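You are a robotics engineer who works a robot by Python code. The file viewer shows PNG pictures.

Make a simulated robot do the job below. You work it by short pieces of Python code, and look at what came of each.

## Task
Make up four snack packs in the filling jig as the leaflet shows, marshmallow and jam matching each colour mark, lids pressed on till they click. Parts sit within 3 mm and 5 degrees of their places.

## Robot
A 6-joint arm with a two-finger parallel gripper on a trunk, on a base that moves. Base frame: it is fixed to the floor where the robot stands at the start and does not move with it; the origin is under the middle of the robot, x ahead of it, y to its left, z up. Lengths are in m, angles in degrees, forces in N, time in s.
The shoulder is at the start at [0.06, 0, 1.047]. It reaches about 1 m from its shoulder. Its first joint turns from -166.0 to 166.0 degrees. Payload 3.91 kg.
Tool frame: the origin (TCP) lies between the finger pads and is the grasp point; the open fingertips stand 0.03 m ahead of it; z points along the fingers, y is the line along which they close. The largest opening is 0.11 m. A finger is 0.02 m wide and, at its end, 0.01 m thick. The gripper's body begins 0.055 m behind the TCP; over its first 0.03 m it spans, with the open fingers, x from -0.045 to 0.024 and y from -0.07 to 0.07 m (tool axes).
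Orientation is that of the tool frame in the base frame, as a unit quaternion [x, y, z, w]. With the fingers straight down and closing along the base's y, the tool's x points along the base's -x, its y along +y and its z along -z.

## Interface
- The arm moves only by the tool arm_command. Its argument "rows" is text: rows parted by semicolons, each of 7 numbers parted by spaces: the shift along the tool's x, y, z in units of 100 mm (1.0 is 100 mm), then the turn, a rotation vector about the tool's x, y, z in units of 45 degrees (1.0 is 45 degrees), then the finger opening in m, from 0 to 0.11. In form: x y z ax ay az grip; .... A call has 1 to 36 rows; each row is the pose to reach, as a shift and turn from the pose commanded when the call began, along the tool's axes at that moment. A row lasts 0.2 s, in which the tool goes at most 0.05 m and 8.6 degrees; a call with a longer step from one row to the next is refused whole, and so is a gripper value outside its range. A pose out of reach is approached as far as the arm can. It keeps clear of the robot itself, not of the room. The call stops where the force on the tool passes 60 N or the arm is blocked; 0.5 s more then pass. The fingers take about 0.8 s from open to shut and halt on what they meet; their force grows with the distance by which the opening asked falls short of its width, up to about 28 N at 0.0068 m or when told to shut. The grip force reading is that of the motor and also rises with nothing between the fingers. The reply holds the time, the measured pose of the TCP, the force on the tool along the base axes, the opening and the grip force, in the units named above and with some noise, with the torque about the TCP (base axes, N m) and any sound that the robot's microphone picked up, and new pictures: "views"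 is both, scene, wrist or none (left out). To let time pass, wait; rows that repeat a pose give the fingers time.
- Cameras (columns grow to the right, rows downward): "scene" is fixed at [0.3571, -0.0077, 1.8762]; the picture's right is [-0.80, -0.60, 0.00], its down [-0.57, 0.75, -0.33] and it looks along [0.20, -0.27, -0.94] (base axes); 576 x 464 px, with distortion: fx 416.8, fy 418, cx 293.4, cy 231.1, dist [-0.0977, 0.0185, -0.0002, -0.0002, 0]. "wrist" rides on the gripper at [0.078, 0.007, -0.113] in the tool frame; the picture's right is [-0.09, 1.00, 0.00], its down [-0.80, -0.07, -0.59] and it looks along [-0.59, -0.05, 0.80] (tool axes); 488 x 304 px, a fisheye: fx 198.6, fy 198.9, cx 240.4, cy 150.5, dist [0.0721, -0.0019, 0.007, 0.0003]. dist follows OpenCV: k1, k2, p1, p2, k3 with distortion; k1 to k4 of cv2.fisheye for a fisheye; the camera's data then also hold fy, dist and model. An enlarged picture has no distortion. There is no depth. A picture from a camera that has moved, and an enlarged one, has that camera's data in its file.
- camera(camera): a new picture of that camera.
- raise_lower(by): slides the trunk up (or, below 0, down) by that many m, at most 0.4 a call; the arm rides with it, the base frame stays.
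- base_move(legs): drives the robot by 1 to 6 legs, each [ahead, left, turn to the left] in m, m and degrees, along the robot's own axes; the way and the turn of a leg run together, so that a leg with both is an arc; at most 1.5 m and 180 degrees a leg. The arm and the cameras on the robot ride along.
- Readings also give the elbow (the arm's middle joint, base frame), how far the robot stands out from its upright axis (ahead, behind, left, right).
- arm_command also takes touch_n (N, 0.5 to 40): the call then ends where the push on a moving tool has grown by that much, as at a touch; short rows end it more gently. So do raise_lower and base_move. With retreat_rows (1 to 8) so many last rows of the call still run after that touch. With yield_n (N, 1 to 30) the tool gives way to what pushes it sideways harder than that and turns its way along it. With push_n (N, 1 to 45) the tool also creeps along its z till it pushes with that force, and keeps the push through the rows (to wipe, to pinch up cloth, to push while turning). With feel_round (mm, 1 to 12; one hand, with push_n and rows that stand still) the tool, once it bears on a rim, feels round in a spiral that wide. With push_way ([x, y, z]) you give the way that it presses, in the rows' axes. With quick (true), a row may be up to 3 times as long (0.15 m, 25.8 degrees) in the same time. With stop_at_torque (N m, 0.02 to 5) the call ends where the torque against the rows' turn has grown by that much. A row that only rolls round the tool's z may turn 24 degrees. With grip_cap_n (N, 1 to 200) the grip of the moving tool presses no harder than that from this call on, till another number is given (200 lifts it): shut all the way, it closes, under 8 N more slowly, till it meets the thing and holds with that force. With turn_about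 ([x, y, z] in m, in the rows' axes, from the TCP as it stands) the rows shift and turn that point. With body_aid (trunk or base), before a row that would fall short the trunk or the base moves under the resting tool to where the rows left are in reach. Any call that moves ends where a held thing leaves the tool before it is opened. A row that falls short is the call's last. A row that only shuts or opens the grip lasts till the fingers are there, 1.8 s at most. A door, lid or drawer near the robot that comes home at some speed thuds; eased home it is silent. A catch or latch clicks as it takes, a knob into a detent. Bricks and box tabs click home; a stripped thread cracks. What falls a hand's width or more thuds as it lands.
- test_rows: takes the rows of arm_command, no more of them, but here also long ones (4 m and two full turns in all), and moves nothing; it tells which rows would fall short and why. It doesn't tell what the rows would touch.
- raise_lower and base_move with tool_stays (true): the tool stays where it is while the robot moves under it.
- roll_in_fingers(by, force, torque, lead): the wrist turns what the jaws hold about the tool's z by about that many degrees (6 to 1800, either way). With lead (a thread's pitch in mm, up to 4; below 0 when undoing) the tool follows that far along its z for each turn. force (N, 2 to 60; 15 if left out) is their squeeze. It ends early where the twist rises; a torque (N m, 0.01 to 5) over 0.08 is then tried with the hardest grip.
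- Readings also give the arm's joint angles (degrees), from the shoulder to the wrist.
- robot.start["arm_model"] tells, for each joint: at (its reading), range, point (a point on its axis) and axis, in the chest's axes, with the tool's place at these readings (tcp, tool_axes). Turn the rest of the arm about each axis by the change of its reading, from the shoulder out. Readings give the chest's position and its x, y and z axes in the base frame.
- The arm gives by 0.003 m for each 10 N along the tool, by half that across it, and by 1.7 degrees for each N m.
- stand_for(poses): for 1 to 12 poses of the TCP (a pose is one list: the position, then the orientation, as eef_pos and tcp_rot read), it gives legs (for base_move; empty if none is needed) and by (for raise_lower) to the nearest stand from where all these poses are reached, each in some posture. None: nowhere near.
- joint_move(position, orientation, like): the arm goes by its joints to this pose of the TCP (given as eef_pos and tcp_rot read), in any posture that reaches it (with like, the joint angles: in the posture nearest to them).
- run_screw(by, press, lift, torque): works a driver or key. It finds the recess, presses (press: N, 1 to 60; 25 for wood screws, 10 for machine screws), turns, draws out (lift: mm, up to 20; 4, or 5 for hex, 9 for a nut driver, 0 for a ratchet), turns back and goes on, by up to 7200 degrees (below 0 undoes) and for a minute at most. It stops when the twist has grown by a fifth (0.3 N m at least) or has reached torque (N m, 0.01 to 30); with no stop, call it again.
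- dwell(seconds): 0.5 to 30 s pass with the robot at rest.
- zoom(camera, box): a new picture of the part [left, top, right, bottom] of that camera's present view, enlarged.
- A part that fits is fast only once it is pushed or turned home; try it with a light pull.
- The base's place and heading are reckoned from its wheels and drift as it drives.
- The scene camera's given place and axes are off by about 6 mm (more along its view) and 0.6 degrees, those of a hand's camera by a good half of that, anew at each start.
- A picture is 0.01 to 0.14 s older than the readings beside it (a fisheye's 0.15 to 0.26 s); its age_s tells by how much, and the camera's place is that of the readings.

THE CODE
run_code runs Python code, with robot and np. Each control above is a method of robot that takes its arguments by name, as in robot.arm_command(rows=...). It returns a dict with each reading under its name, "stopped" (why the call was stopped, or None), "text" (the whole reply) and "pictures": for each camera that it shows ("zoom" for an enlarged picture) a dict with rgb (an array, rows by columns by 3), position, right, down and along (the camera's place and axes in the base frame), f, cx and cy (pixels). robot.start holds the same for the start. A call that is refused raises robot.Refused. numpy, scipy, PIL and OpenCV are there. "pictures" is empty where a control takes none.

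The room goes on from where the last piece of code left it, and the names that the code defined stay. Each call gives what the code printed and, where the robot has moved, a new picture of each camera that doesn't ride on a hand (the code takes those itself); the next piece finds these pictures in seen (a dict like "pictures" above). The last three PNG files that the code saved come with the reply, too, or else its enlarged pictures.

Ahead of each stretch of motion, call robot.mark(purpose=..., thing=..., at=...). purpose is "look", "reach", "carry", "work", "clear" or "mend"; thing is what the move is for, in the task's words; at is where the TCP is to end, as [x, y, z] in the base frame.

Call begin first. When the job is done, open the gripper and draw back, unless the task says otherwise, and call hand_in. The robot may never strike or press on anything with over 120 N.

Request:
begin()

```text
The code runs in /workdir/runs/start0.
t: 0.0
eef_pos: [0.2308, -0.4163, 1.0935]
tcp_rot: [0.0, 1.0, 0.001, 0.0]
contact_force: [0.5, 0.0, 0.5]
wrist_torque: [-0.04, 0.01, 0.01]
grip_width: 0.11
grasp_force: 0.0
joint angles: [59.4, 22.5, 0.0, 86.3, 0.0, 71.1, -59.4]
elbow: [0.1173, -0.1013, 1.464]
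trunk travel left (down, up): [-0.462, 0.078]
robot x, y, heading: [-0.0021, 0.0036, -0.2]
stands out: [0.338, 0.28, 0.28, 0.486]
chest position: [0.0005, -0.0009, 1.0466]
chest axes: [[1.0, 0.0, -0.0001], [0.0, 1.0, 0.0012], [0.0001, -0.0012, 1.0]]
at 0 s; pictures: scene
```

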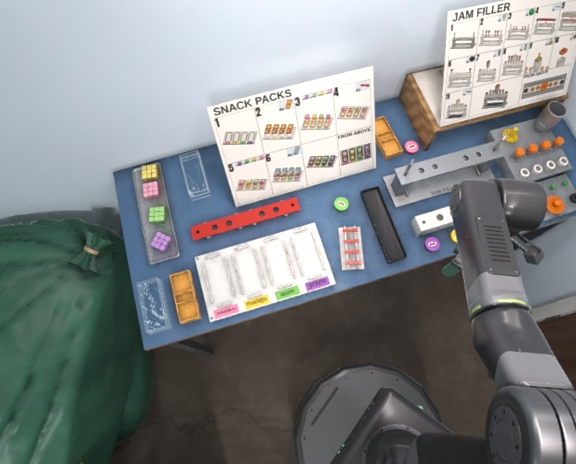

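```python
import pprint, os
from PIL import Image
print(robot.start.keys())
pprint.pprint(robot.start['arm_model'])
def save(p,name):
    Image.fromarray(p['rgb']).save(name)
def zoom(cam,box,name=None):
    r=robot.zoom(camera=cam,box=box)
    p=r['pictures']['zoom']
    if name: save(p,name)
    return p
p=zoom('scene',[200,60,390,210],'leaf.png')
print({k:(v if k!='rgb' else v.shape) for k,v in p.items()})
p2=zoom('scene',[105,140,345,350],'z2.png')
p3=zoom('scene',[310,100,520,290],'z3.png')
```

```text
dict_keys(['stopped', 'text', 't', 'eef_pos', 'tcp_rot', 'contact_force', 'wrist_torque', 'grip_width', 'grasp_force', 'joint angles', 'elbow', 'trunk travel left (down, up)', 'robot x, y, heading', 'stands out', 'chest position', 'chest axes', 'pictures', 'arm_model'])
{'at': [59.36, 22.51, 0.0, 86.34, -0.01, 71.14, -59.36],
 'axis': [[0.0001, -0.0012, -1.0],
          [0.8604, 0.5096, -0.0005],
          [0.0, 0.0, 0.0],
          [0.8604, 0.5096, -0.0005],
          [0.4823, -0.8147, -0.3221],
          [0.8604, 0.5096, -0.0007],
          [0.0001, -0.0015, -1.0]],
 'point': [[0.0599, 0.001, -0.1799],
           [0.0599, 0.0013, 0.0001],
           [0.0851, -0.0411, 0.1193],
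           [0.1202, -0.1001, 0.4166],
           [0.1675, -0.1802, 0.3322],
           [0.2296, -0.4128, 0.2534],
           [0.2296, -0.4129, 0.1834]],
 'range': [[-164.0, 164.0],
           [-84.0, 118.0],
           [0.0, 0.0],
           [2.0, 152.0],
           [-164.0, 164.0],
           [-115.0, 115.0],
           [-172.0, 172.0]],
 'slides': [False, False, False, False, False, False, False],
 'tcp': [0.2296, -0.4131, 0.0484],
 'tool_axes': [[-1.0, 0.0, -0.0001],
               [0.0, 1.0, -0.0015],
               [0.0001, -0.0015, -1.0]]}
{'position': array([ 0.3571, -0.0077,  1.8762]), 'right': array([-0.7982, -0.6024,  0.    ]), 'down': array([-0.5677,  0.7523, -0.3344]), 'along': array([ 0.2014, -0.2669, -0.9424]), 'f': 1236.4, 'cx': 282.9, 'cy': 520.1, 'age_s': 0.081, 'rgb': (461, 576, 3)}
at 0 s; pictures: leaf.png, z2.png, z3.png
```

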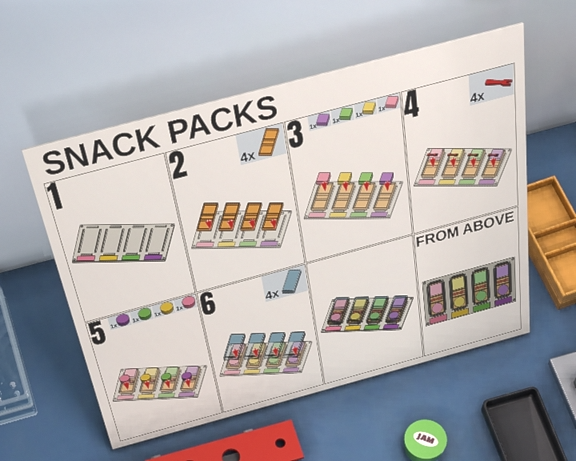

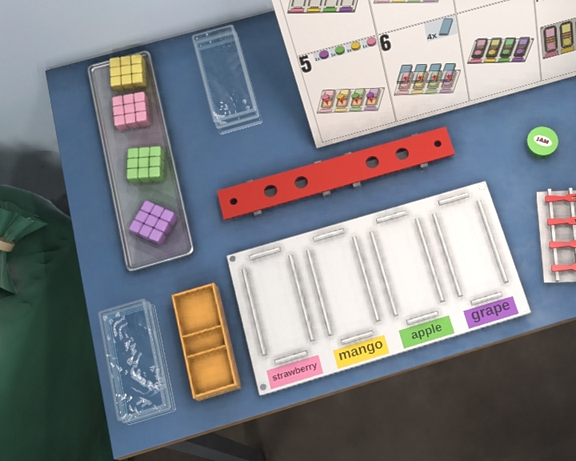

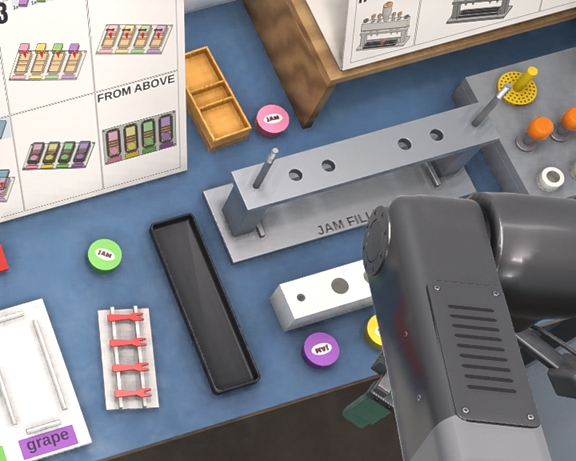

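```python
p=zoom('scene',[330,120,380,180],'a.png')
p=zoom('scene',[250,85,335,150],'b.png')
p=zoom('scene',[325,72,380,130],'c.png')
```

```text
at 0 s; pictures: a.png, b.png, c.png
```

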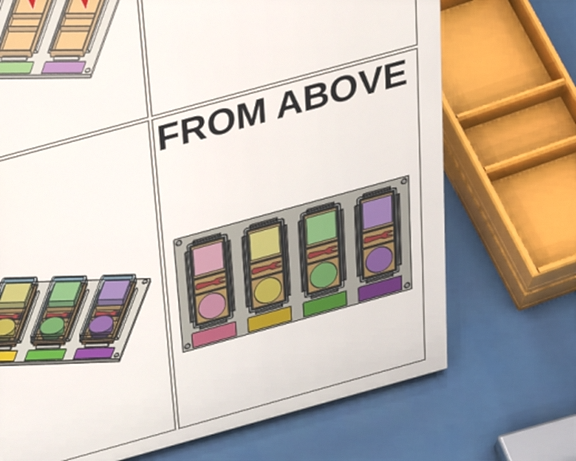

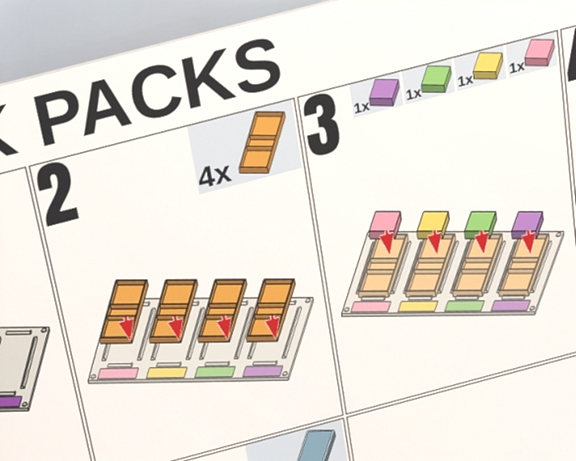

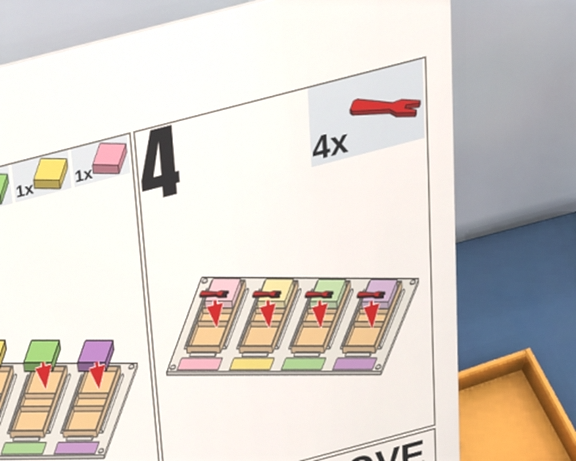

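```python
p=zoom('scene',[222,150,282,205],'a.png')
p=zoom('scene',[260,140,320,195],'b.png')
p=zoom('scene',[295,135,355,185],'c.png')
```

```text
at 0 s; pictures: a.png, b.png, c.png
```

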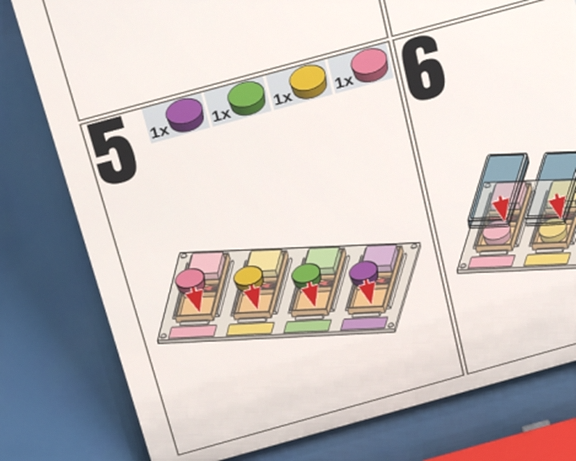

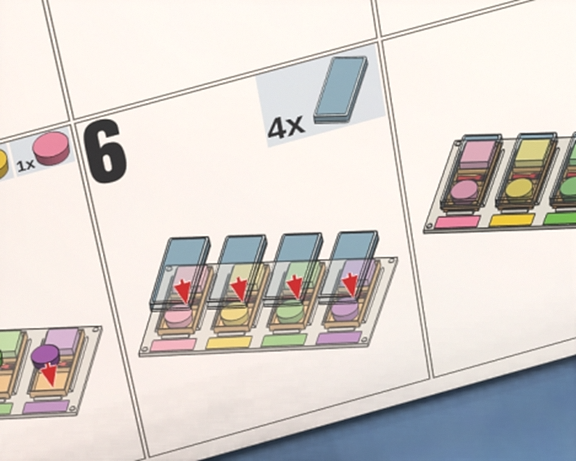

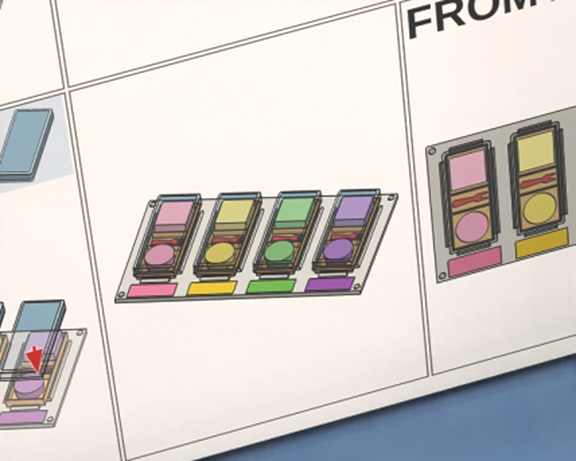

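```python
p=zoom('scene',[130,260,215,340],'a.png')
p=zoom('scene',[360,108,425,165],'b.png')
p=zoom('scene',[125,145,220,230],'c.png')
```

```text
at 0 s; pictures: a.png, b.png, c.png
```

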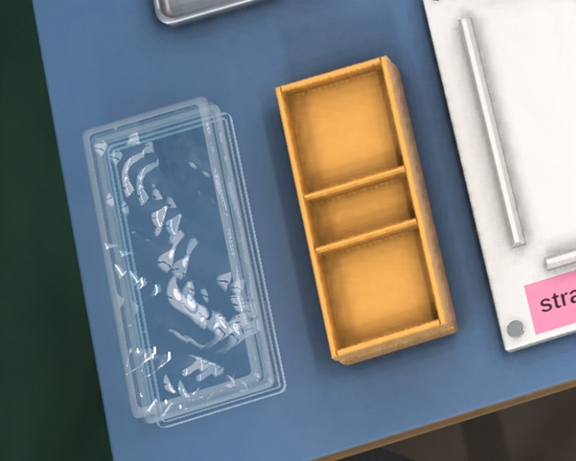

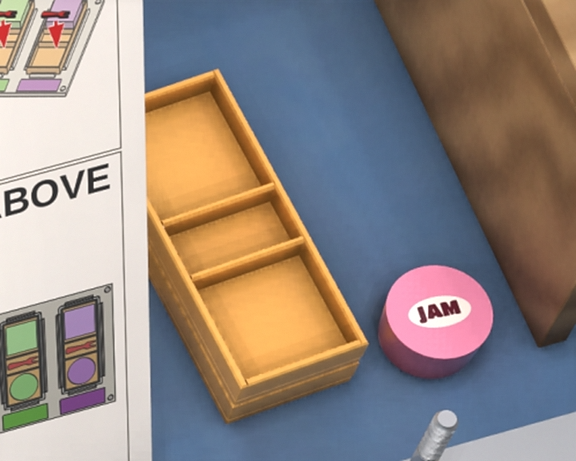

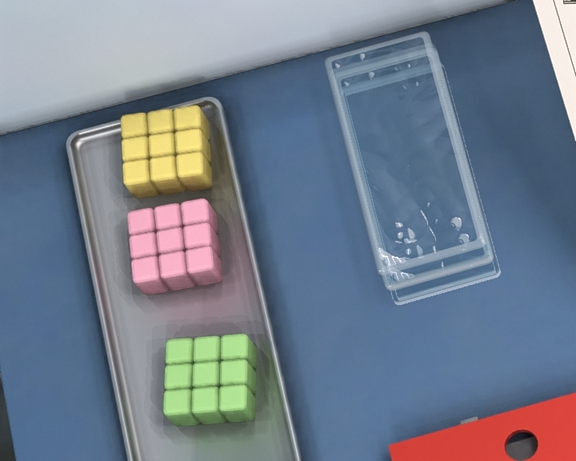

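```python
p=zoom('scene',[320,215,385,280],'a.png')
p=zoom('scene',[190,215,340,330],'b.png')
r=robot.camera(camera='wrist'); w=r['pictures']['wrist']; save(w,'c.png')
print({k:(v if k!='rgb' else v.shape) for k,v in w.items()})
print(r['text'])
```

```text
{'position': array([ 0.1511, -0.4084,  1.2065]), 'right': array([ 8.830e-02,  9.961e-01, -8.000e-04]), 'down': array([ 0.8002, -0.0704,  0.5957]), 'along': array([ 0.5933, -0.0531, -0.8032]), 'f': 198.6, 'cx': 240.4, 'cy': 150.5, 'fy': 198.9, 'dist': array([ 0.0721, -0.0019,  0.007 ,  0.0003]), 'model': 'fisheye', 'age_s': 0.224, 'rgb': (304, 488, 3)}
taken
at 0 s; pictures: a.png, b.png, c.png
```

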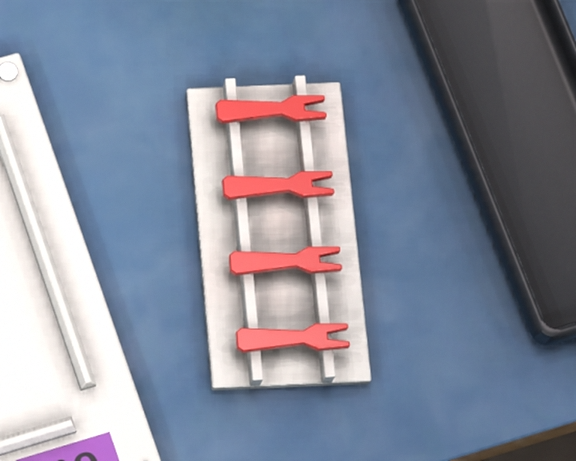

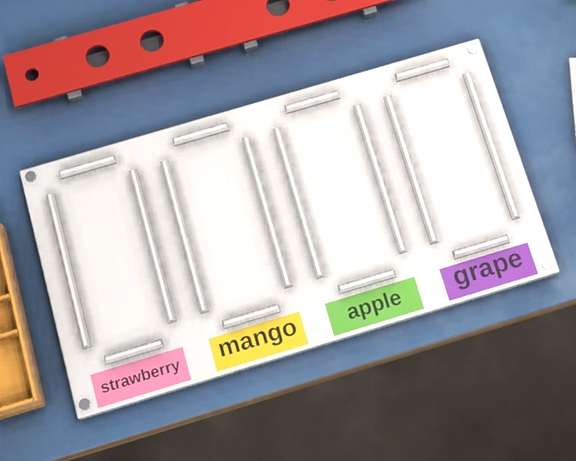

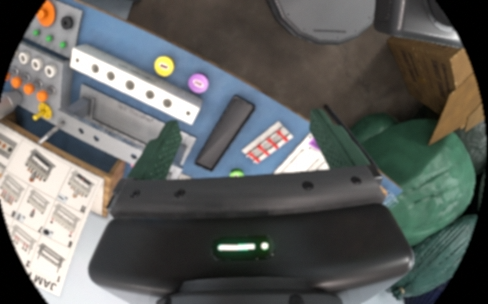

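```python
import cv2
from scipy.spatial.transform import Rotation as Rot
def ray(p,u,v):
    R=np.array([p['right'],p['down'],p['along']]).T
    fy=p.get('fy',p['f'])
    if p.get('dist') is not None and 'dist' in p:
        K=np.array([[p['f'],0,p['cx']],[0,fy,p['cy']],[0,0,1]])
        pt=np.array([[[u,v]]],float)
        if p.get('model')=='fisheye':
            n=cv2.fisheye.undistortPoints(pt,K,np.array(p['dist'],float))[0,0]
        else:
            n=cv2.undistortPoints(pt,K,np.array(p['dist'],float))[0,0]
    else:
        n=np.array([(u-p['cx'])/p['f'],(v-p['cy'])/fy])
    d=R@np.array([n[0],n[1],1.]); 
    return np.array(p['position'],float),d/np.linalg.norm(d)
def atz(p,u,v,z):
    o,d=ray(p,u,v); return o+d*(z-o[2])/d[2]
def tri(rays):
    A=np.zeros((3,3));b=np.zeros(3)
    for o,d in rays:
        M=np.eye(3)-np.outer(d,d);A+=M;b+=M@o
    x=np.linalg.solve(A,b)
    return x,[float(np.linalg.norm(np.cross(x-o,d))) for o,d in rays]
def proj(p,X):
    X=np.atleast_2d(np.array(X,float))
    R=np.array([p['right'],p['down'],p['along']])
    c=(X-p['position'])@R.T
    fy=p.get('fy',p['f'])
    if 'dist' in p:
        K=np.array([[p['f'],0,p['cx']],[0,fy,p['cy']],[0,0,1]])
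        if p.get('model')=='fisheye':
            return cv2.fisheye.projectPoints(c[None],np.zeros(3),np.zeros(3),K,np.array(p['dist'],float))[0][0]
        return cv2.projectPoints(c,np.zeros(3),np.zeros(3),K,np.array(p['dist'],float))[0][:,0]
    return np.stack([p['cx']+p['f']*c[:,0]/c[:,2],p['cy']+fy*c[:,1]/c[:,2]],1)
np.set_printoptions(precision=4,suppress=True,linewidth=150)
S0=robot.start['pictures']['scene']
print({k:(v if k!='rgb' else v.shape) for k,v in S0.items()})
w1=zoom('wrist',[140,40,330,190],'a.png')
print({k:(v if k!='rgb' else v.shape) for k,v in w1.items()})
w2=zoom('wrist',[0,20,220,200],'b.png')
s1=zoom('scene',[320,170,470,290],'c.png')
```

```text
{'position': array([ 0.3571, -0.0077,  1.8762]), 'right': array([-0.7982, -0.6024,  0.    ]), 'down': array([-0.5677,  0.7523, -0.3344]), 'along': array([ 0.2014, -0.2669, -0.9424]), 'f': 416.8, 'cx': 293.4, 'cy': 231.1, 'fy': 418.0, 'dist': array([-0.0977,  0.0185, -0.0002, -0.0002,  0.    ]), 'model': 'radial', 'age_s': 0.081, 'rgb': (464, 576, 3)}
{'position': array([ 0.1511, -0.4084,  1.2065]), 'right': array([ 0.0883,  0.9961, -0.0008]), 'down': array([ 0.8002, -0.0704,  0.5957]), 'along': array([ 0.5933, -0.0531, -0.8032]), 'f': 437.2, 'cx': 259.7, 'cy': 339.5, 'age_s': 0.224, 'rgb': (488, 488, 3)}
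at 0 s; pictures: a.png, b.png, c.png
```

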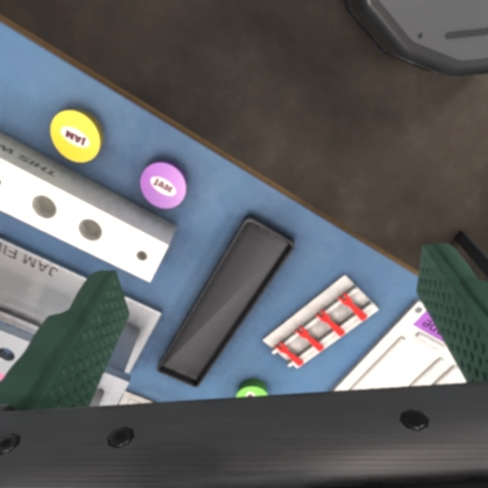

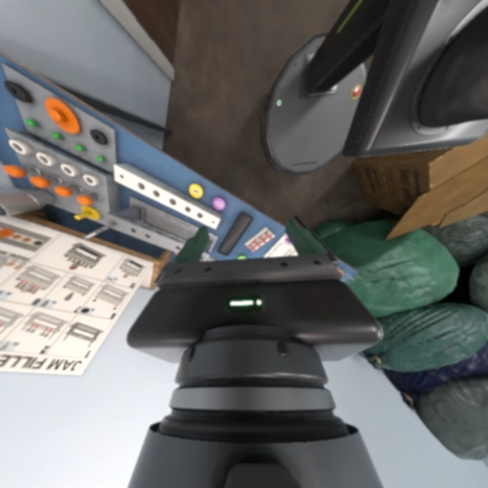

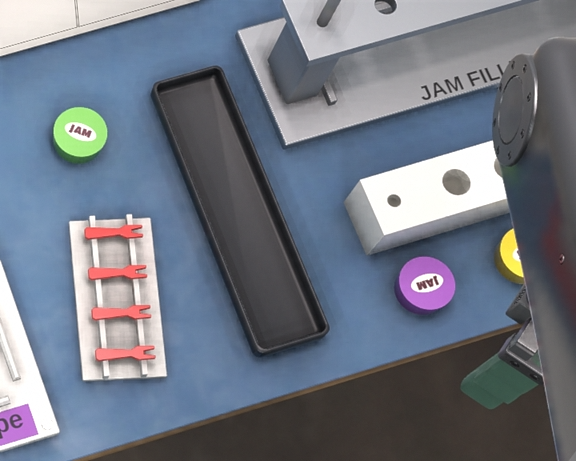

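```python
for n,a,b in [('purple',(428,283),(163,185)),('rack near right',(166,377),(346,275)),('rack near left',(82,380),(378,310)),('rack far right',(150,218),(263,340)),('hole',(394,200),(142,255)),('hole2',(457,181),(90,230)),('jigcorner',(59,435),(420,299))]:
    print(n,tri([ray(s1,*a),ray(w1,*b)]))
```

```text
purple (array([ 0.262 , -0.5032,  0.8201]), [6.878851637060905e-06, 6.878851637041898e-06])
rack near right (array([ 0.3725, -0.339 ,  0.8055]), [0.0002742337637607203, 0.00027423376376065956])
rack near left (array([ 0.4189, -0.3024,  0.8043]), [0.000852325187676827, 0.0008523251876767959])
rack far right (array([ 0.4481, -0.4311,  0.8057]), [0.00015996132834655534, 0.0001599613283463896])
hole (array([ 0.3148, -0.53  ,  0.8447]), [0.00038110688616133857, 0.0003811068861611555])
hole2 (array([ 0.2868, -0.5683,  0.8466]), [0.00033548351007150264, 0.0003354835100713324])
jigcorner (array([ 0.4087, -0.2595,  0.8054]), [5.3525741683791443e-05, 5.352574168378327e-05])
at 0 s; pictures: none, as the robot has not moved
```

```python
sj=zoom('scene',[190,215,340,330])
for n,px in [('FL',(79,419)),('FR',(559,272)),('BR',(478,39)),('BL',(20,170))]:
    print(n,atz(sj,*px,0.804))
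FL=atz(sj,79,419,0.804);FR=atz(sj,559,272,0.804);BR=atz(sj,478,39,0.804);BL=atz(sj,20,170,0.804)
u=(FR-FL+BR-BL);u/=np.linalg.norm(u);v=(BL-FL+BR-FR);v/=np.linalg.norm(v)
print(u,v,np.degrees(np.arctan2(u[1],u[0])),np.degrees(np.arctan2(v[1],v[0])),np.linalg.norm(FR-FL),np.linalg.norm(BL-FL))
```

```text
FL [0.6076 0.0127 0.804 ]
FR [ 0.4096 -0.2614  0.804 ]
BR [ 0.5548 -0.3662  0.804 ]
BL [ 0.7537 -0.0928  0.804 ]
[-0.5871 -0.8096  0.    ] [ 0.8107 -0.5855  0.    ] -125.94799134125059 -35.83657603808794 0.33810871393899294 0.18018282917881576
at 0 s; pictures: 020_zoom.png
```

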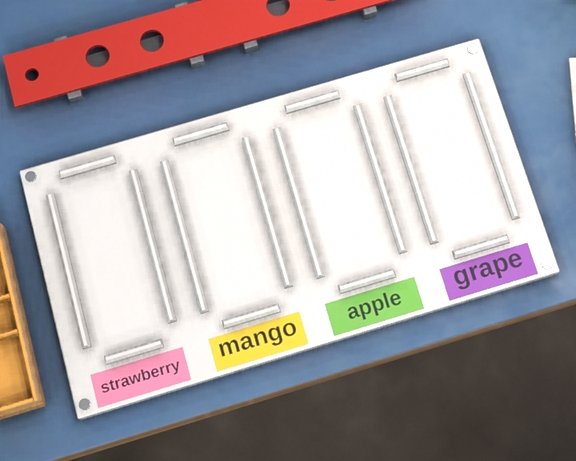

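```python
th=np.radians(-35.89)
Vv=np.array([np.cos(th),np.sin(th),0]);Uu=np.array([np.sin(th),-np.cos(th),0]);Zz=np.array([0,0,1.])
C0=(FL+FR+BR+BL)/4;C0[2]=0
def W(u,v,z): return C0+Uu*u+Vv*v+Zz*z
def T(X):
    d=np.array(X)-C0; return np.array([d@Uu,d@Vv,d[2]])
def ortho(ps,z,u0,u1,v0,v1,res,grid=0.05,name=None,ss=None):
    if isinstance(ps,dict): ps=[ps]
    us=np.arange(u0,u1,res);vs=np.arange(v1,v0,-res)
    UU,VV=np.meshgrid(us,vs)
    X=C0+UU.reshape(-1,1)*Uu+VV.reshape(-1,1)*Vv+Zz*z
    out=np.zeros(UU.shape+(3,),np.float32);wt=np.zeros(UU.shape,np.float32)
    for p in ps:
        q=proj(p,X).reshape(UU.shape+(2,)).astype(np.float32)
        h,w=p['rgb'].shape[:2]
        m=np.clip(np.minimum(np.minimum(q[...,0],w-1-q[...,0]),np.minimum(q[...,1],h-1-q[...,1])),0,20)
        im=cv2.remap(p['rgb'],q[...,0],q[...,1],cv2.INTER_CUBIC)
        out+=im*m[...,None];wt+=m
    out=(out/np.maximum(wt,1e-6)[...,None]).clip(0,255).astype(np.uint8)
    if grid:
        for g in np.arange(np.ceil(u0/grid),np.floor(u1/grid)+1):
            x=int(round((g*grid-u0)/res)); cv2.line(out,(x,0),(x,8),(255,0,0),1); cv2.putText(out,'%d'%round(g*grid*1000),(x+2,18),0,0.35,(255,0,0),1)
        for g in np.arange(np.ceil(v0/grid),np.floor(v1/grid)+1):
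            y=int(round((v1-g*grid)/res)); cv2.line(out,(0,y),(8,y),(255,0,0),1); cv2.putText(out,'%d'%round(g*grid*1000),(10,y+4),0,0.35,(255,0,0),1)
    if name: Image.fromarray(out).save(name)
    return out
M0=[]
for x in range(100,480,80):
    for y in range(100,340,62):
        M0.append(zoom('scene',[x,y,x+96,y+77]))
o=ortho(M0,0.802,-0.38,0.66,-0.16,0.40,0.0008,name='a.png')
print(T([0.06,0,1.047]),T([0,0,0]),T(robot.start['eef_pos']),T(S0['position']))
```

```text
[ 0.1623 -0.5261  1.047 ] [ 0.1975 -0.5747  0.    ] [ 0.3995 -0.1437  1.0935] [-0.0056 -0.2809  1.8762]
at 0 s; pictures: a.png
```

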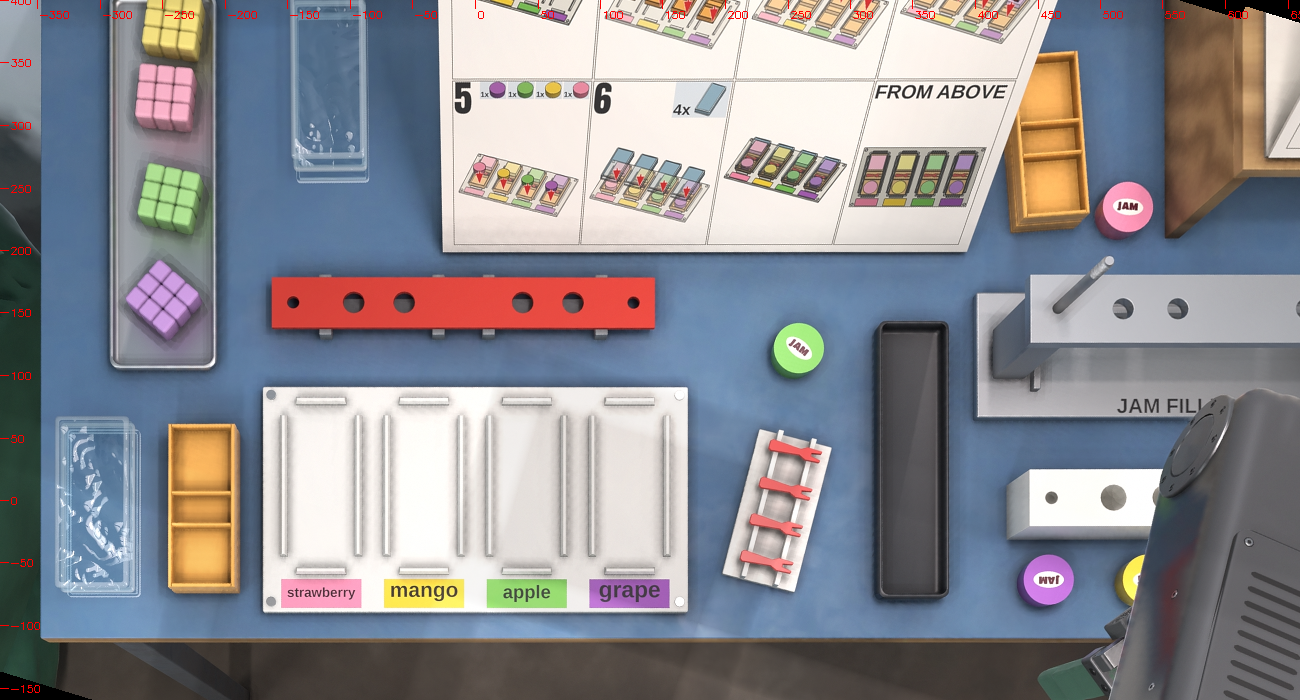

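```python
sl=zoom('scene',[200,60,390,210],'a.png')
b_bl=atz(sl,113,448,0.802);b_br=atz(sl,529,334,0.802)
print(T(b_bl),T(b_br))
for px,uu in [((22,150),T(b_bl)[0]),((523,23),T(b_br)[0])]:
    o,d=ray(sl,*px); t=(uu-T(o)[0])/(d@Uu); print(T(o+t*d))
# constraint: same v,z and same width
from scipy.optimize import least_squares
o1,d1=ray(sl,22,150);o2,d2=ray(sl,523,23)
def f(x):
    a=o1+x[0]*d1;b=o2+x[1]*d2
    return np.r_[(b-a)-(b_br-b_bl)]
s=least_squares(f,[1,1]);print(T(o1+s.x[0]*d1),T(o2+s.x[1]*d2),s.fun)
sr=zoom('scene',[360,40,500,170],'b.png')
sb=zoom('scene',[280,340,576,464],'c.png')
```

```text
[-0.0255  0.1992  0.802 ] [0.3919 0.1969 0.802 ]
[-0.0255  0.3428  1.0695]
[0.3919 0.3478 1.0633]
[-0.0256  0.3483  1.0624] [0.3917 0.3475 1.0636] [ 0.0012 -0.0009  0.0012]
at 0 s; pictures: a.png, b.png, c.png
```

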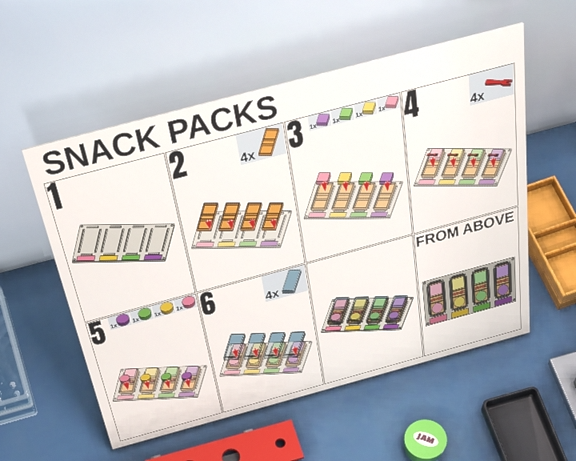

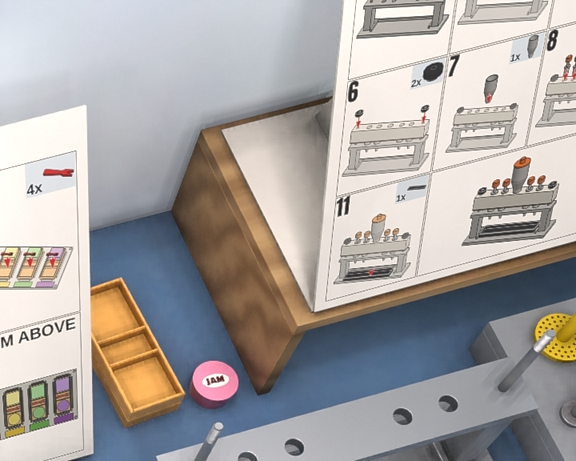

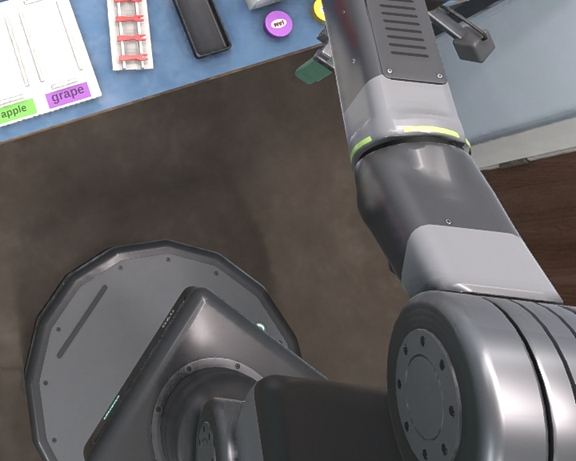

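```python
def vert(p,b,t,z0=0.80):
    B=atz(p,*b,z0); X,res=tri([(B,Zz),ray(p,*t)]); return T(B),round(X[2]-z0,4),round(res[0],4)
print('shelf front',vert(sr,(260,393),(298,328)))
print('shelf back',vert(sr,(171,211),(201,131)))
za=zoom('scene',[370,125,425,169],'a.png')
zb=zoom('scene',[375,150,455,214],'b.png')
zc=zoom('scene',[160,262,210,330],'c.png')
```

```text
shelf front (array([0.5559, 0.2123, 0.8   ]), np.float64(0.1021), 0.0001)
shelf back (array([0.5532, 0.4148, 0.8   ]), np.float64(0.1068), 0.0)
at 0 s; pictures: a.png, b.png, c.png
```

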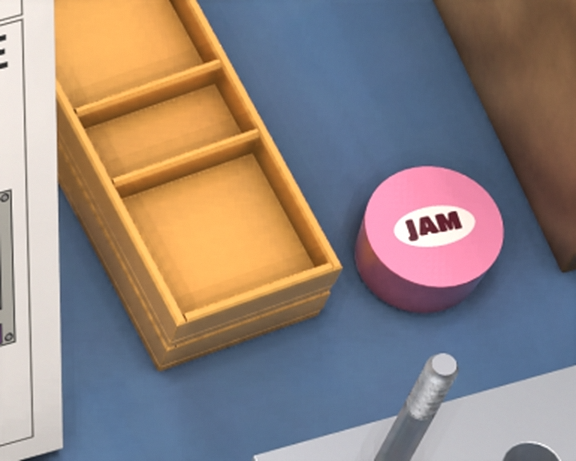

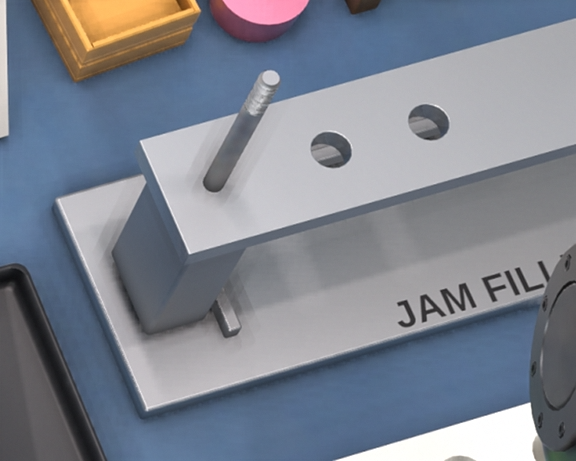

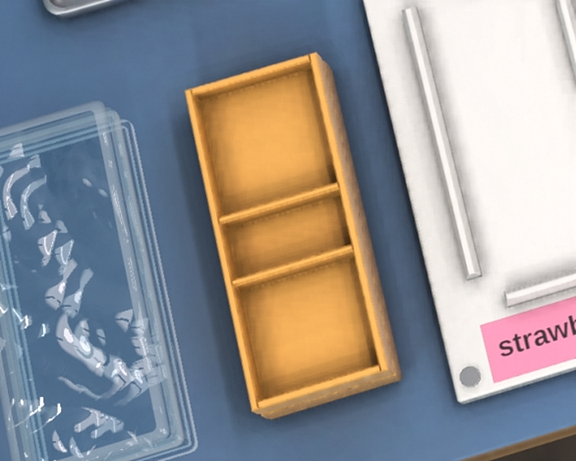

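```python
print('stack R',vert(za,(162,370),(180,324)))
print('stack R2',vert(za,(322,315),(341,267)))
print('stack L',vert(zc,(269,419),(252,409)))
print('pillar',vert(zb,(148,333),(190,254),0.808))
zt=0.808+vert(zb,(148,333),(190,254),0.808)[1]
print('post',vert(zb,(213,183),(269,78),zt),zt)
print('jam',vert(za,(421,255),(434,227)))
for z in (0.83,0.834,0.84):
  print(z,[T(atz(za,*q,z))[:2] for q in [(180,324),(341,267),(114,182),(257,131),(76,110),(219,63)]])
  print(z,[T(atz(zc,*q,z))[:2] for q in [(252,409),(392,371),(315,53),(185,90),(220,219),(338,186),(234,283),(352,249)]])
za2=zoom('scene',[135,160,185,260],'a.png')
zb2=zoom('scene',[170,145,215,205],'b.png')
zc2=zoom('scene',[130,272,180,340],'c.png')
```

```text
stack R (array([0.4303, 0.2149, 0.8   ]), np.float64(0.0259), 0.0002)
stack R2 (array([0.481 , 0.2181, 0.8   ]), np.float64(0.0259), 0.0005)
stack L (array([-0.2405, -0.0739,  0.8   ]), np.float64(0.026), 0.0003)
pillar (array([0.4128, 0.096 , 0.808 ]), np.float64(0.0715), 0.0004)
post (array([0.4319, 0.1219, 0.8795]), np.float64(0.0804), 0.0003) 0.8795000000000001
jam (array([0.5159, 0.2281, 0.8   ]), np.float64(0.0151), 0.0002)
0.83 [array([0.4283, 0.2132]), array([0.4783, 0.2169]), array([0.4271, 0.2614]), array([0.4722, 0.2651]), array([0.4253, 0.2867]), array([0.4701, 0.2893])]
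0.83 [array([-0.2392, -0.0742]), array([-0.1865, -0.0758]), array([-0.188 ,  0.0519]), array([-0.239 ,  0.0523]), array([-0.2362, -0.0009]), array([-0.1907, -0.0017]), array([-0.2361, -0.0263]), array([-0.1908, -0.0268])]
0.834 [array([0.4266, 0.2113]), array([0.4765, 0.215 ]), array([0.4255, 0.2593]), array([0.4703, 0.263 ]), array([0.4236, 0.2845]), array([0.4683, 0.2871])]
0.834 [array([-0.2383, -0.075 ]), array([-0.1858, -0.0766]), array([-0.1873,  0.0507]), array([-0.2381,  0.051 ]), array([-0.2353, -0.002 ]), array([-0.19  , -0.0027]), array([-0.2352, -0.0273]), array([-0.1901, -0.0278])]
0.84 [array([0.4241, 0.2085]), array([0.4737, 0.2121]), array([0.423 , 0.2562]), array([0.4676, 0.2599]), array([0.4211, 0.2813]), array([0.4656, 0.2838])]
0.84 [array([-0.2369, -0.0762]), array([-0.1847, -0.0778]), array([-0.1863,  0.0488]), array([-0.2368,  0.0491]), array([-0.234 , -0.0036]), array([-0.1889, -0.0043]), array([-0.2339, -0.0288]), array([-0.189 , -0.0292])]
at 0 s; pictures: a.png, b.png, c.png
```

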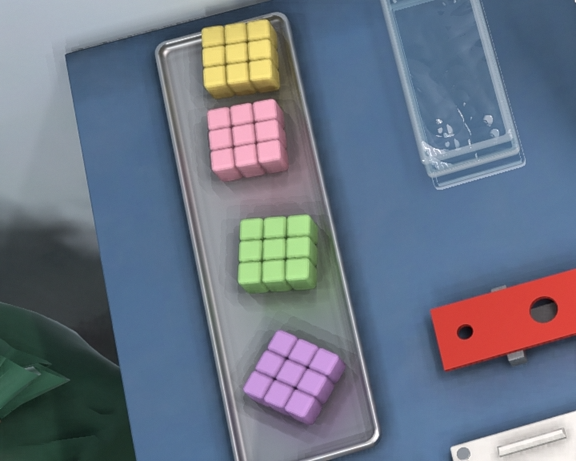

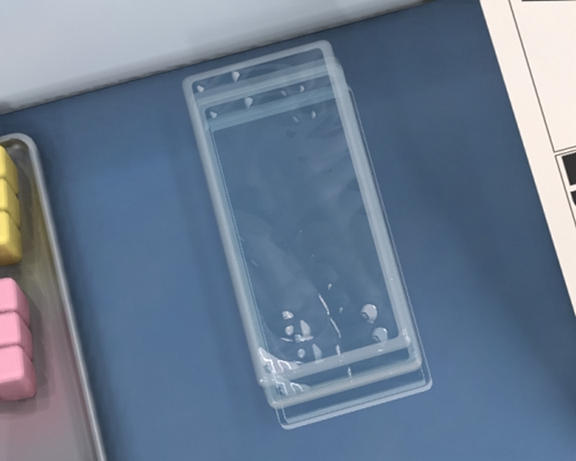

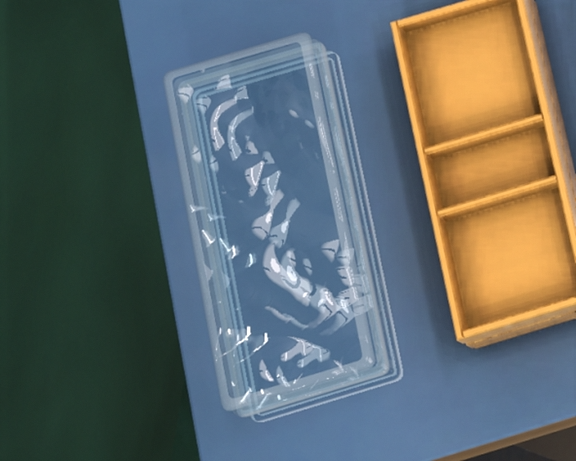

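```python
def planeview(ps,O,a,b,ra,rb,res):
    if isinstance(ps,dict): ps=[ps]
    A,B=np.meshgrid(np.arange(ra[0],ra[1],res),np.arange(rb[1],rb[0],-res))
    X=O+A.reshape(-1,1)*a+B.reshape(-1,1)*b
    acc=0
    for p in ps:
        q=proj(p,X).reshape(A.shape+(2,)).astype(np.float32)
        acc=acc+cv2.remap(p['rgb'],q[...,0],q[...,1],cv2.INTER_CUBIC).astype(np.float32)
    return (acc/len(ps)).clip(0,255).astype(np.uint8)
ps=[zoom('scene',[335,136,377,170]) for i in range(4)]
bb=W(0.3917,0.3475,1.0636)-b_br;bb/=np.linalg.norm(bb)
aa=b_br-b_bl;aa/=np.linalg.norm(aa)
im=planeview(ps,b_br,aa,bb,(-0.112,-0.005),(0.02,0.09),0.0001)
Image.fromarray(im).save('a.png')
ps=[zoom('scene',[333,76,377,128]) for i in range(4)]
im=planeview(ps,b_br,aa,bb,(-0.112,-0.005),(0.15,0.27),0.00013)
Image.fromarray(im).save('b.png')
o=ortho(M0,0.808,-0.18,0.30,-0.10,0.10,0.00035,name='c.png',grid=0.02)
```

```text
at 0 s; pictures: a.png, b.png, c.png
```

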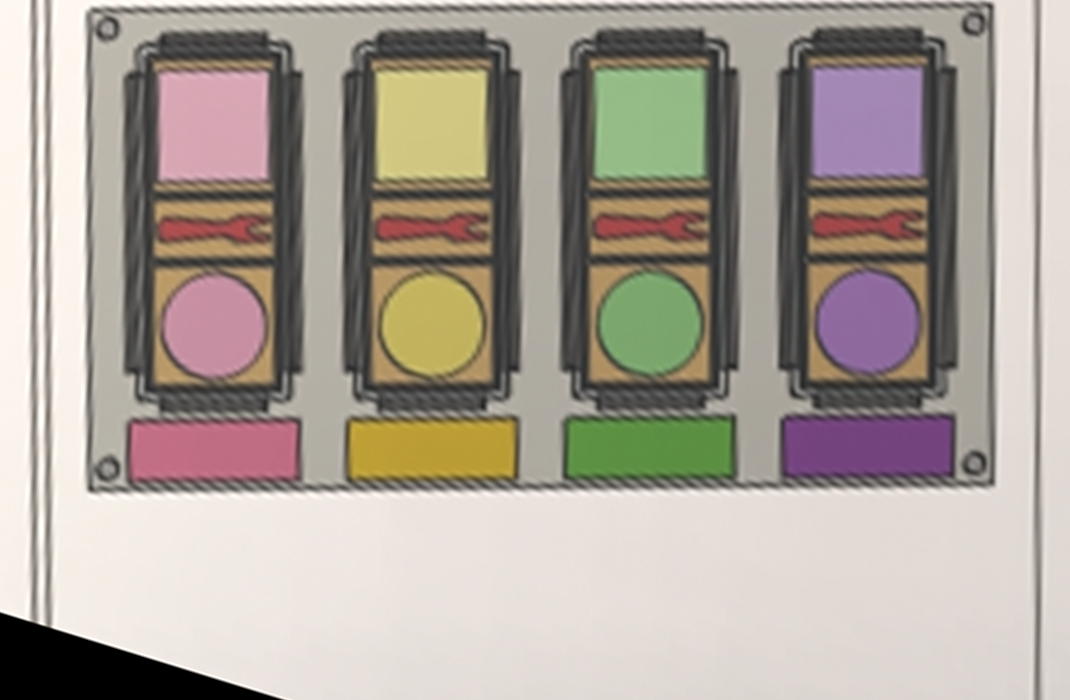

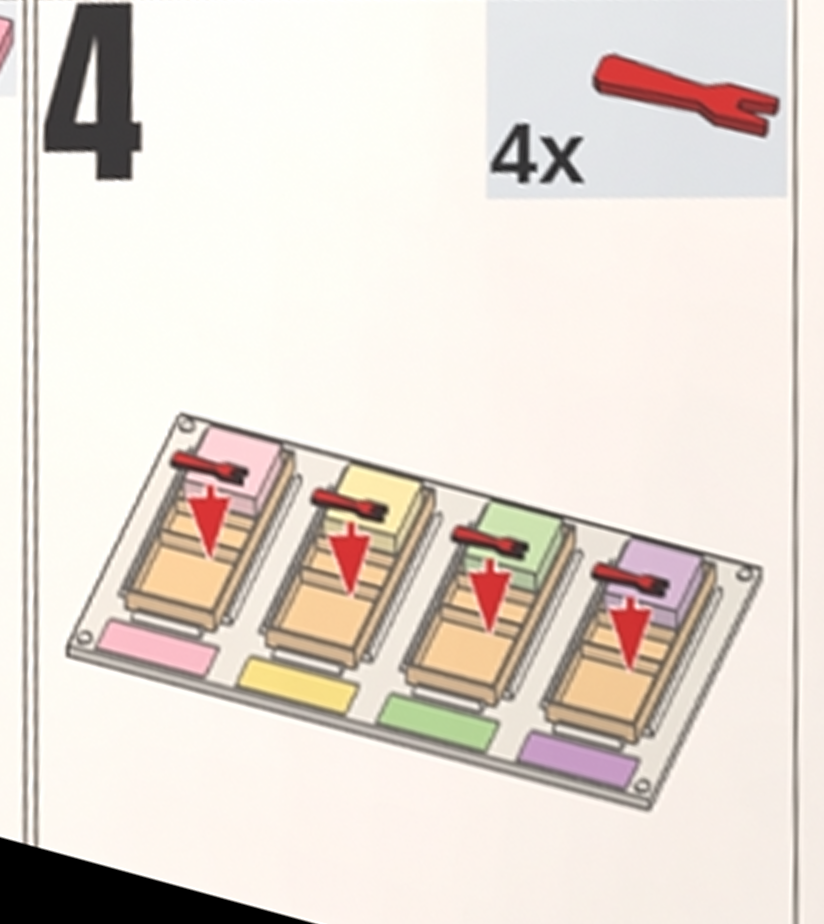

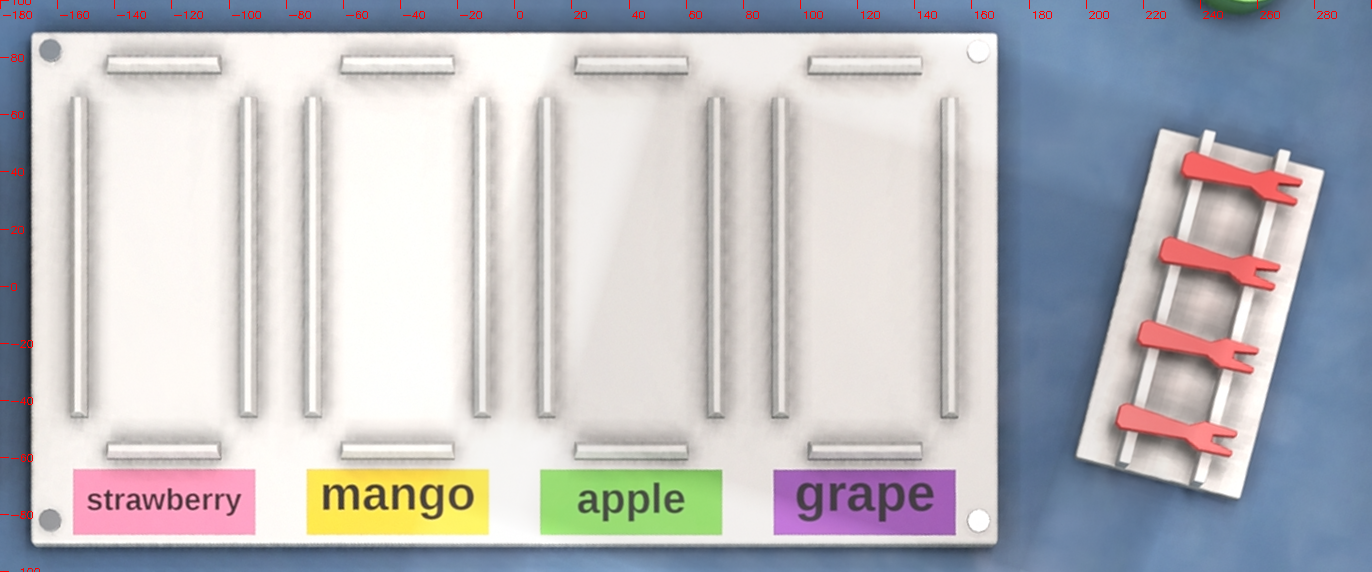

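```python
AM=robot.start['arm_model']
def fk(q):
    R=np.eye(3);t=np.zeros(3);pts=[]
    for i in range(7):
        ax=np.array(AM['axis'][i]);pt=np.array(AM['point'][i]);pts.append(R@pt+t)
        if np.linalg.norm(ax)<.5: continue
        Ri=Rot.from_rotvec(ax/np.linalg.norm(ax)*np.radians(q[i]-AM['at'][i])).as_matrix()
        t=t+R@(pt-Ri@pt);R=R@Ri
    return R@np.array(AM['tcp'])+t,R@np.array(AM['tool_axes']).T,pts
def ik(p,R,q0=None):
    q0=np.array(AM['at'] if q0 is None else q0,float);idx=[0,1,3,4,5,6]
    lo=[AM['range'][i][0] for i in idx];hi=[AM['range'][i][1] for i in idx]
    def f(x):
        q=q0.copy();q[idx]=x;a,B,_=fk(q)
        return np.r_[(a-p)*10,Rot.from_matrix(B@R.T).as_rotvec()]
    s=least_squares(f,np.clip(q0[idx],np.array(lo)+.01,np.array(hi)-.01),bounds=(lo,hi));q=q0.copy();q[idx]=s.x
    return q,np.linalg.norm(s.fun)
def RT(yaw,lean=0):
    # yaw 0: hand camera toward the robot (-V), fingers close along U. yaw>0: counter-clockwise from above. lean>0: hand leans to camera side
    x=Rot.from_rotvec(Zz*np.radians(yaw)).apply(-Vv);z=-Zz;y=np.cross(z,x)
    R=np.array([x,y,z]).T
    return R@Rot.from_rotvec([0,-np.radians(lean),0]).as_matrix()
print(RT(90)[:,0]@Uu, RT(0,15)[:,2]@Vv)
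tg={'stackR':(0.452,0.277,0.833,90),'stackRup':(0.452,0.277,0.98,90),'stackL':(-0.213,-0.012,0.833,90),'p1':(-0.123,0.01,0.84,90),'p4':(0.123,0.01,0.84,90),'p4A':(0.123,-0.028,0.84,0),'p3up':(0.04,-0.03,0.95,0),'yellowM':(-0.24,0.365,0.84,0),'yellowMup':(-0.24,0.365,0.92,0),'pinkJ':(0.516,0.228,0.84,90),'yelJ':(0.53,-0.065,0.84,0),'lidN':(-0.3,-0.01,0.84,0),'sp':(0.225,-0.05,0.84,75)}
for (us,vs) in [(0.05,-0.30),(0.05,-0.33)]:
    Rb=Rot.from_rotvec(Zz*th).as_matrix();cb=W(us,vs-0.06,1.047)
    print(us,vs)
    for k,(a,b,c,y) in tg.items():
        q,e=ik(Rb.T@(W(a,b,c)-cb),Rb.T@RT(y)); print('  ',k,q.round(0),round(e,3))
for z in (0.7,0.8,0.87,0.95): print(z,[atz(sb,*q,z) for q in [(195,288),(85,450),(330,378)]])
print([atz(sb,*q,0.12) for q in [(165,241),(25,372),(299,352)]])
```

```text
1.0000000000000002 0.25881904510252074
0.05 -0.3
   stackR [  30.   72.    0.   42.    0.   66. -120.] 0.0
   stackRup [  30.   62.    0.   38.    0.   80. -120.] 0.0
   stackL [-52.  46.   0. 109.   0.  26. -38.] 0.0
   p1 [-40.  43.   0. 114.   0.  23. -51.] 0.0
   p4 [  2.  41.   0. 120.   0.  18. -92.] 0.0
   p4A [  2.  40.   0. 126.   0.  13.  -2.] 0.0
   p3up [-16.  18.   0. 125.   0.  37.  16.] 0.0
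   yellowM [-29.  74.   0.  36.   0.  70.  29.] 0.0
   yellowMup [-29.  68.   0.  34.   0.  78.  29.] 0.0
   pinkJ [  36.   71.    0.   42.    0.   67. -126.] 0.0
   yelJ [ 57.  54.   0.  82.   0.  44. -57.] 0.0
   lidN [-58.  48.   0.  97.   0.  34.  58.] 0.0
   sp [ 23.  41.   0. 122.   0.  17. -98.] 0.0
0.05 -0.33
   stackR [  28.   75.    0.   34.    0.   71. -118.] 0.0
   stackRup [  28.   66.    0.   29.    0.   85. -118.] 0.0
   stackL [-49.  47.   0. 105.   0.  29. -42.] 0.0
   p1 [-37.  44.   0. 110.   0.  26. -53.] 0.0
   p4 [  2.  43.   0. 115.   0.  22. -92.] 0.0
   p4A [  2.  41.   0. 122.   0.  17.  -2.] 0.0
   p3up [-14.  21.   0. 120.   0.  39.  14.] 0.0
   yellowM [-28.  79.   0.  25.   0.  76.  28.] 0.0
   yellowMup [-28.  74.   0.  23.   0.  83.  28.] 0.0
   pinkJ [  35.   75.    0.   35.    0.   71. -125.] 0.0
   yelJ [ 54.  55.   0.  79.   0.  45. -54.] 0.0
   lidN [-55.  50.   0.  94.   0.  37.  55.] 0.0
   sp [ 21.  42.   0. 118.   0.  20. -96.] 0.0
0.7 [array([ 0.1418, -0.1345,  0.7   ]), array([0.1497, 0.1308, 0.7   ]), array([-0.0739, -0.1491,  0.7   ])]
0.8 [array([ 0.1601, -0.1237,  0.8   ]), array([0.1673, 0.119 , 0.8   ]), array([-0.0373, -0.1371,  0.8   ])]
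0.87 [array([ 0.1729, -0.1162,  0.87  ]), array([0.1796, 0.1107, 0.87  ]), array([-0.0116, -0.1286,  0.87  ])]
0.95 [array([ 0.1876, -0.1075,  0.95  ]), array([0.1937, 0.1013, 0.95  ]), array([ 0.0177, -0.119 ,  0.95  ])]
[array([ 0.1417, -0.2392,  0.12  ]), array([0.2318, 0.158 , 0.12  ]), array([-0.2094, -0.2229,  0.12  ])]
at 0 s; pictures: none, as the robot has not moved
```

```python
D=W(0.06,-0.368,0)[:2]
t=th
al=Rot.from_rotvec(Zz*(-t/2)).apply([D[0],D[1],0])[:2]/(2*np.sin(t/2)/t)
print(D,al)
robot.mark(purpose='reach',thing='trays (stand square to the table)',at=list(W(0.44,-0.08,1.09)))
r=robot.base_move(legs=[[float(al[0]),float(al[1]),float(np.degrees(t))]])
print(r['text'])
S1=r['pictures']['scene'];print({k:(v if k!='rgb' else v.shape) for k,v in S1.items()})
print(T(r['eef_pos']),T(r['chest position']))
w=robot.camera(camera='wrist')['pictures']['wrist'];save(w,'a.png')
```

```text
[ 0.2481 -0.0098] [0.243  0.0682]
t: 2.2
eef_pos: [0.2021, -0.4806, 1.0935]
tcp_rot: [0.299, 0.954, 0.001, 0.0]
contact_force: [1.0, -0.2, -0.1]
wrist_torque: [-0.03, -0.04, -0.01]
grip_width: 0.11
grasp_force: 0.1
joint angles: [59.4, 22.5, 0.0, 86.3, 0.0, 71.2, -59.4]
elbow: [0.2897, -0.1641, 1.4627]
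trunk travel left (down, up): [-0.462, 0.078]
robot x, y, heading: [0.2495, -0.0109, -34.8]
stands out: [0.337, 0.28, 0.28, 0.486]
chest position: [0.2501, -0.0084, 1.046]
chest axes: [[0.8212, -0.5707, 0.0003], [0.5707, 0.8212, 0.0013], [-0.001, -0.0009, 1.0]]
{'position': array([ 0.3571, -0.0077,  1.8762]), 'right': array([-0.7982, -0.6024,  0.    ]), 'down': array([-0.5677,  0.7523, -0.3344]), 'along': array([ 0.2014, -0.2669, -0.9424]), 'f': 416.8, 'cx': 293.4, 'cy': 231.1, 'fy': 418.0, 'dist': array([-0.0977,  0.0185, -0.0002, -0.0002,  0.    ]), 'model': 'radial', 'age_s': 0.098, 'rgb': (464, 576, 3)}
[ 0.4684 -0.1293  1.0935] [ 0.0577 -0.3672  1.046 ]
at 2 s; pictures: scene, a.png
```

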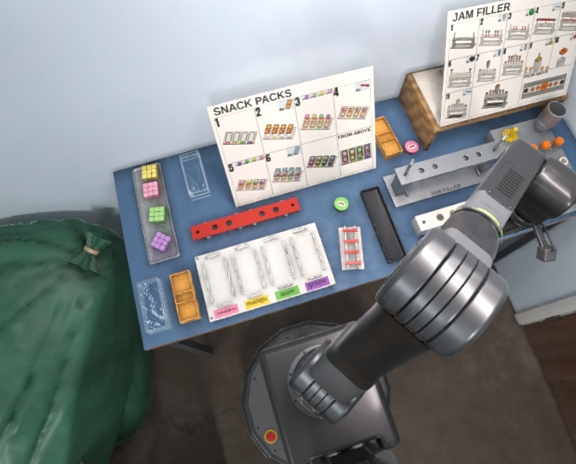

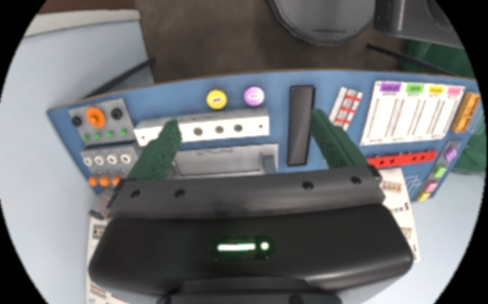

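```python
last=r
for i in range(4):
    w=robot.camera(camera='wrist')['pictures']['wrist'];print(w['position'],w['right'],w['down'],w['along'],w['age_s'])
print(r['eef_pos'],r['tcp_rot'],r['joint angles'])
Rm=Rot.from_quat(r['tcp_rot']).as_matrix()
print(Rm.T@(w['position']-r['eef_pos']),Rm.T@w['right'],Rm.T@w['down'],Rm.T@w['along'])
A1=zoom('wrist',[320,70,440,170],'a.png');A2=zoom('wrist',[100,80,280,220],'b.png');A3=zoom('wrist',[290,95,400,220],'c.png')
for a in (A1,A2,A3):print(a['f'],a['cx'],a['cy'],a['rgb'].shape,a['along'])
```

```text
[ 0.1405 -0.4319  1.2077] [0.6413 0.7673 0.0024] [ 0.616  -0.5167  0.5947] [ 0.4576 -0.3798 -0.804 ] 0.241
[ 0.1405 -0.4319  1.2077] [0.6413 0.7673 0.0024] [ 0.616  -0.5167  0.5947] [ 0.4576 -0.3798 -0.804 ] 0.241
[ 0.1405 -0.4319  1.2077] [0.6413 0.7673 0.0024] [ 0.616  -0.5167  0.5947] [ 0.4576 -0.3798 -0.804 ] 0.241
[ 0.1405 -0.4319  1.2077] [0.6413 0.7673 0.0024] [ 0.616  -0.5167  0.5947] [ 0.4576 -0.3798 -0.804 ] 0.241
[0.2021, -0.4806, 1.0935] [0.299, 0.954, 0.001, 0.0] [59.4, 22.5, 0.0, 86.3, 0.0, 71.2, -59.4]
[ 0.0784  0.005  -0.1141] [-0.0886  0.9961 -0.0006] [-0.8004 -0.0715 -0.5953] [-0.593  -0.0522  0.8035]
469.0 -196.8 350.1 (488, 488, 3) [ 0.4576 -0.3798 -0.804 ]
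462.0 391.5 245.2 (488, 488, 3) [ 0.4576 -0.3798 -0.804 ]
622.0 -149.1 214.8 (488, 488, 3) [ 0.4576 -0.3798 -0.804 ]
at 2 s; pictures: a.png, b.png, c.png
```

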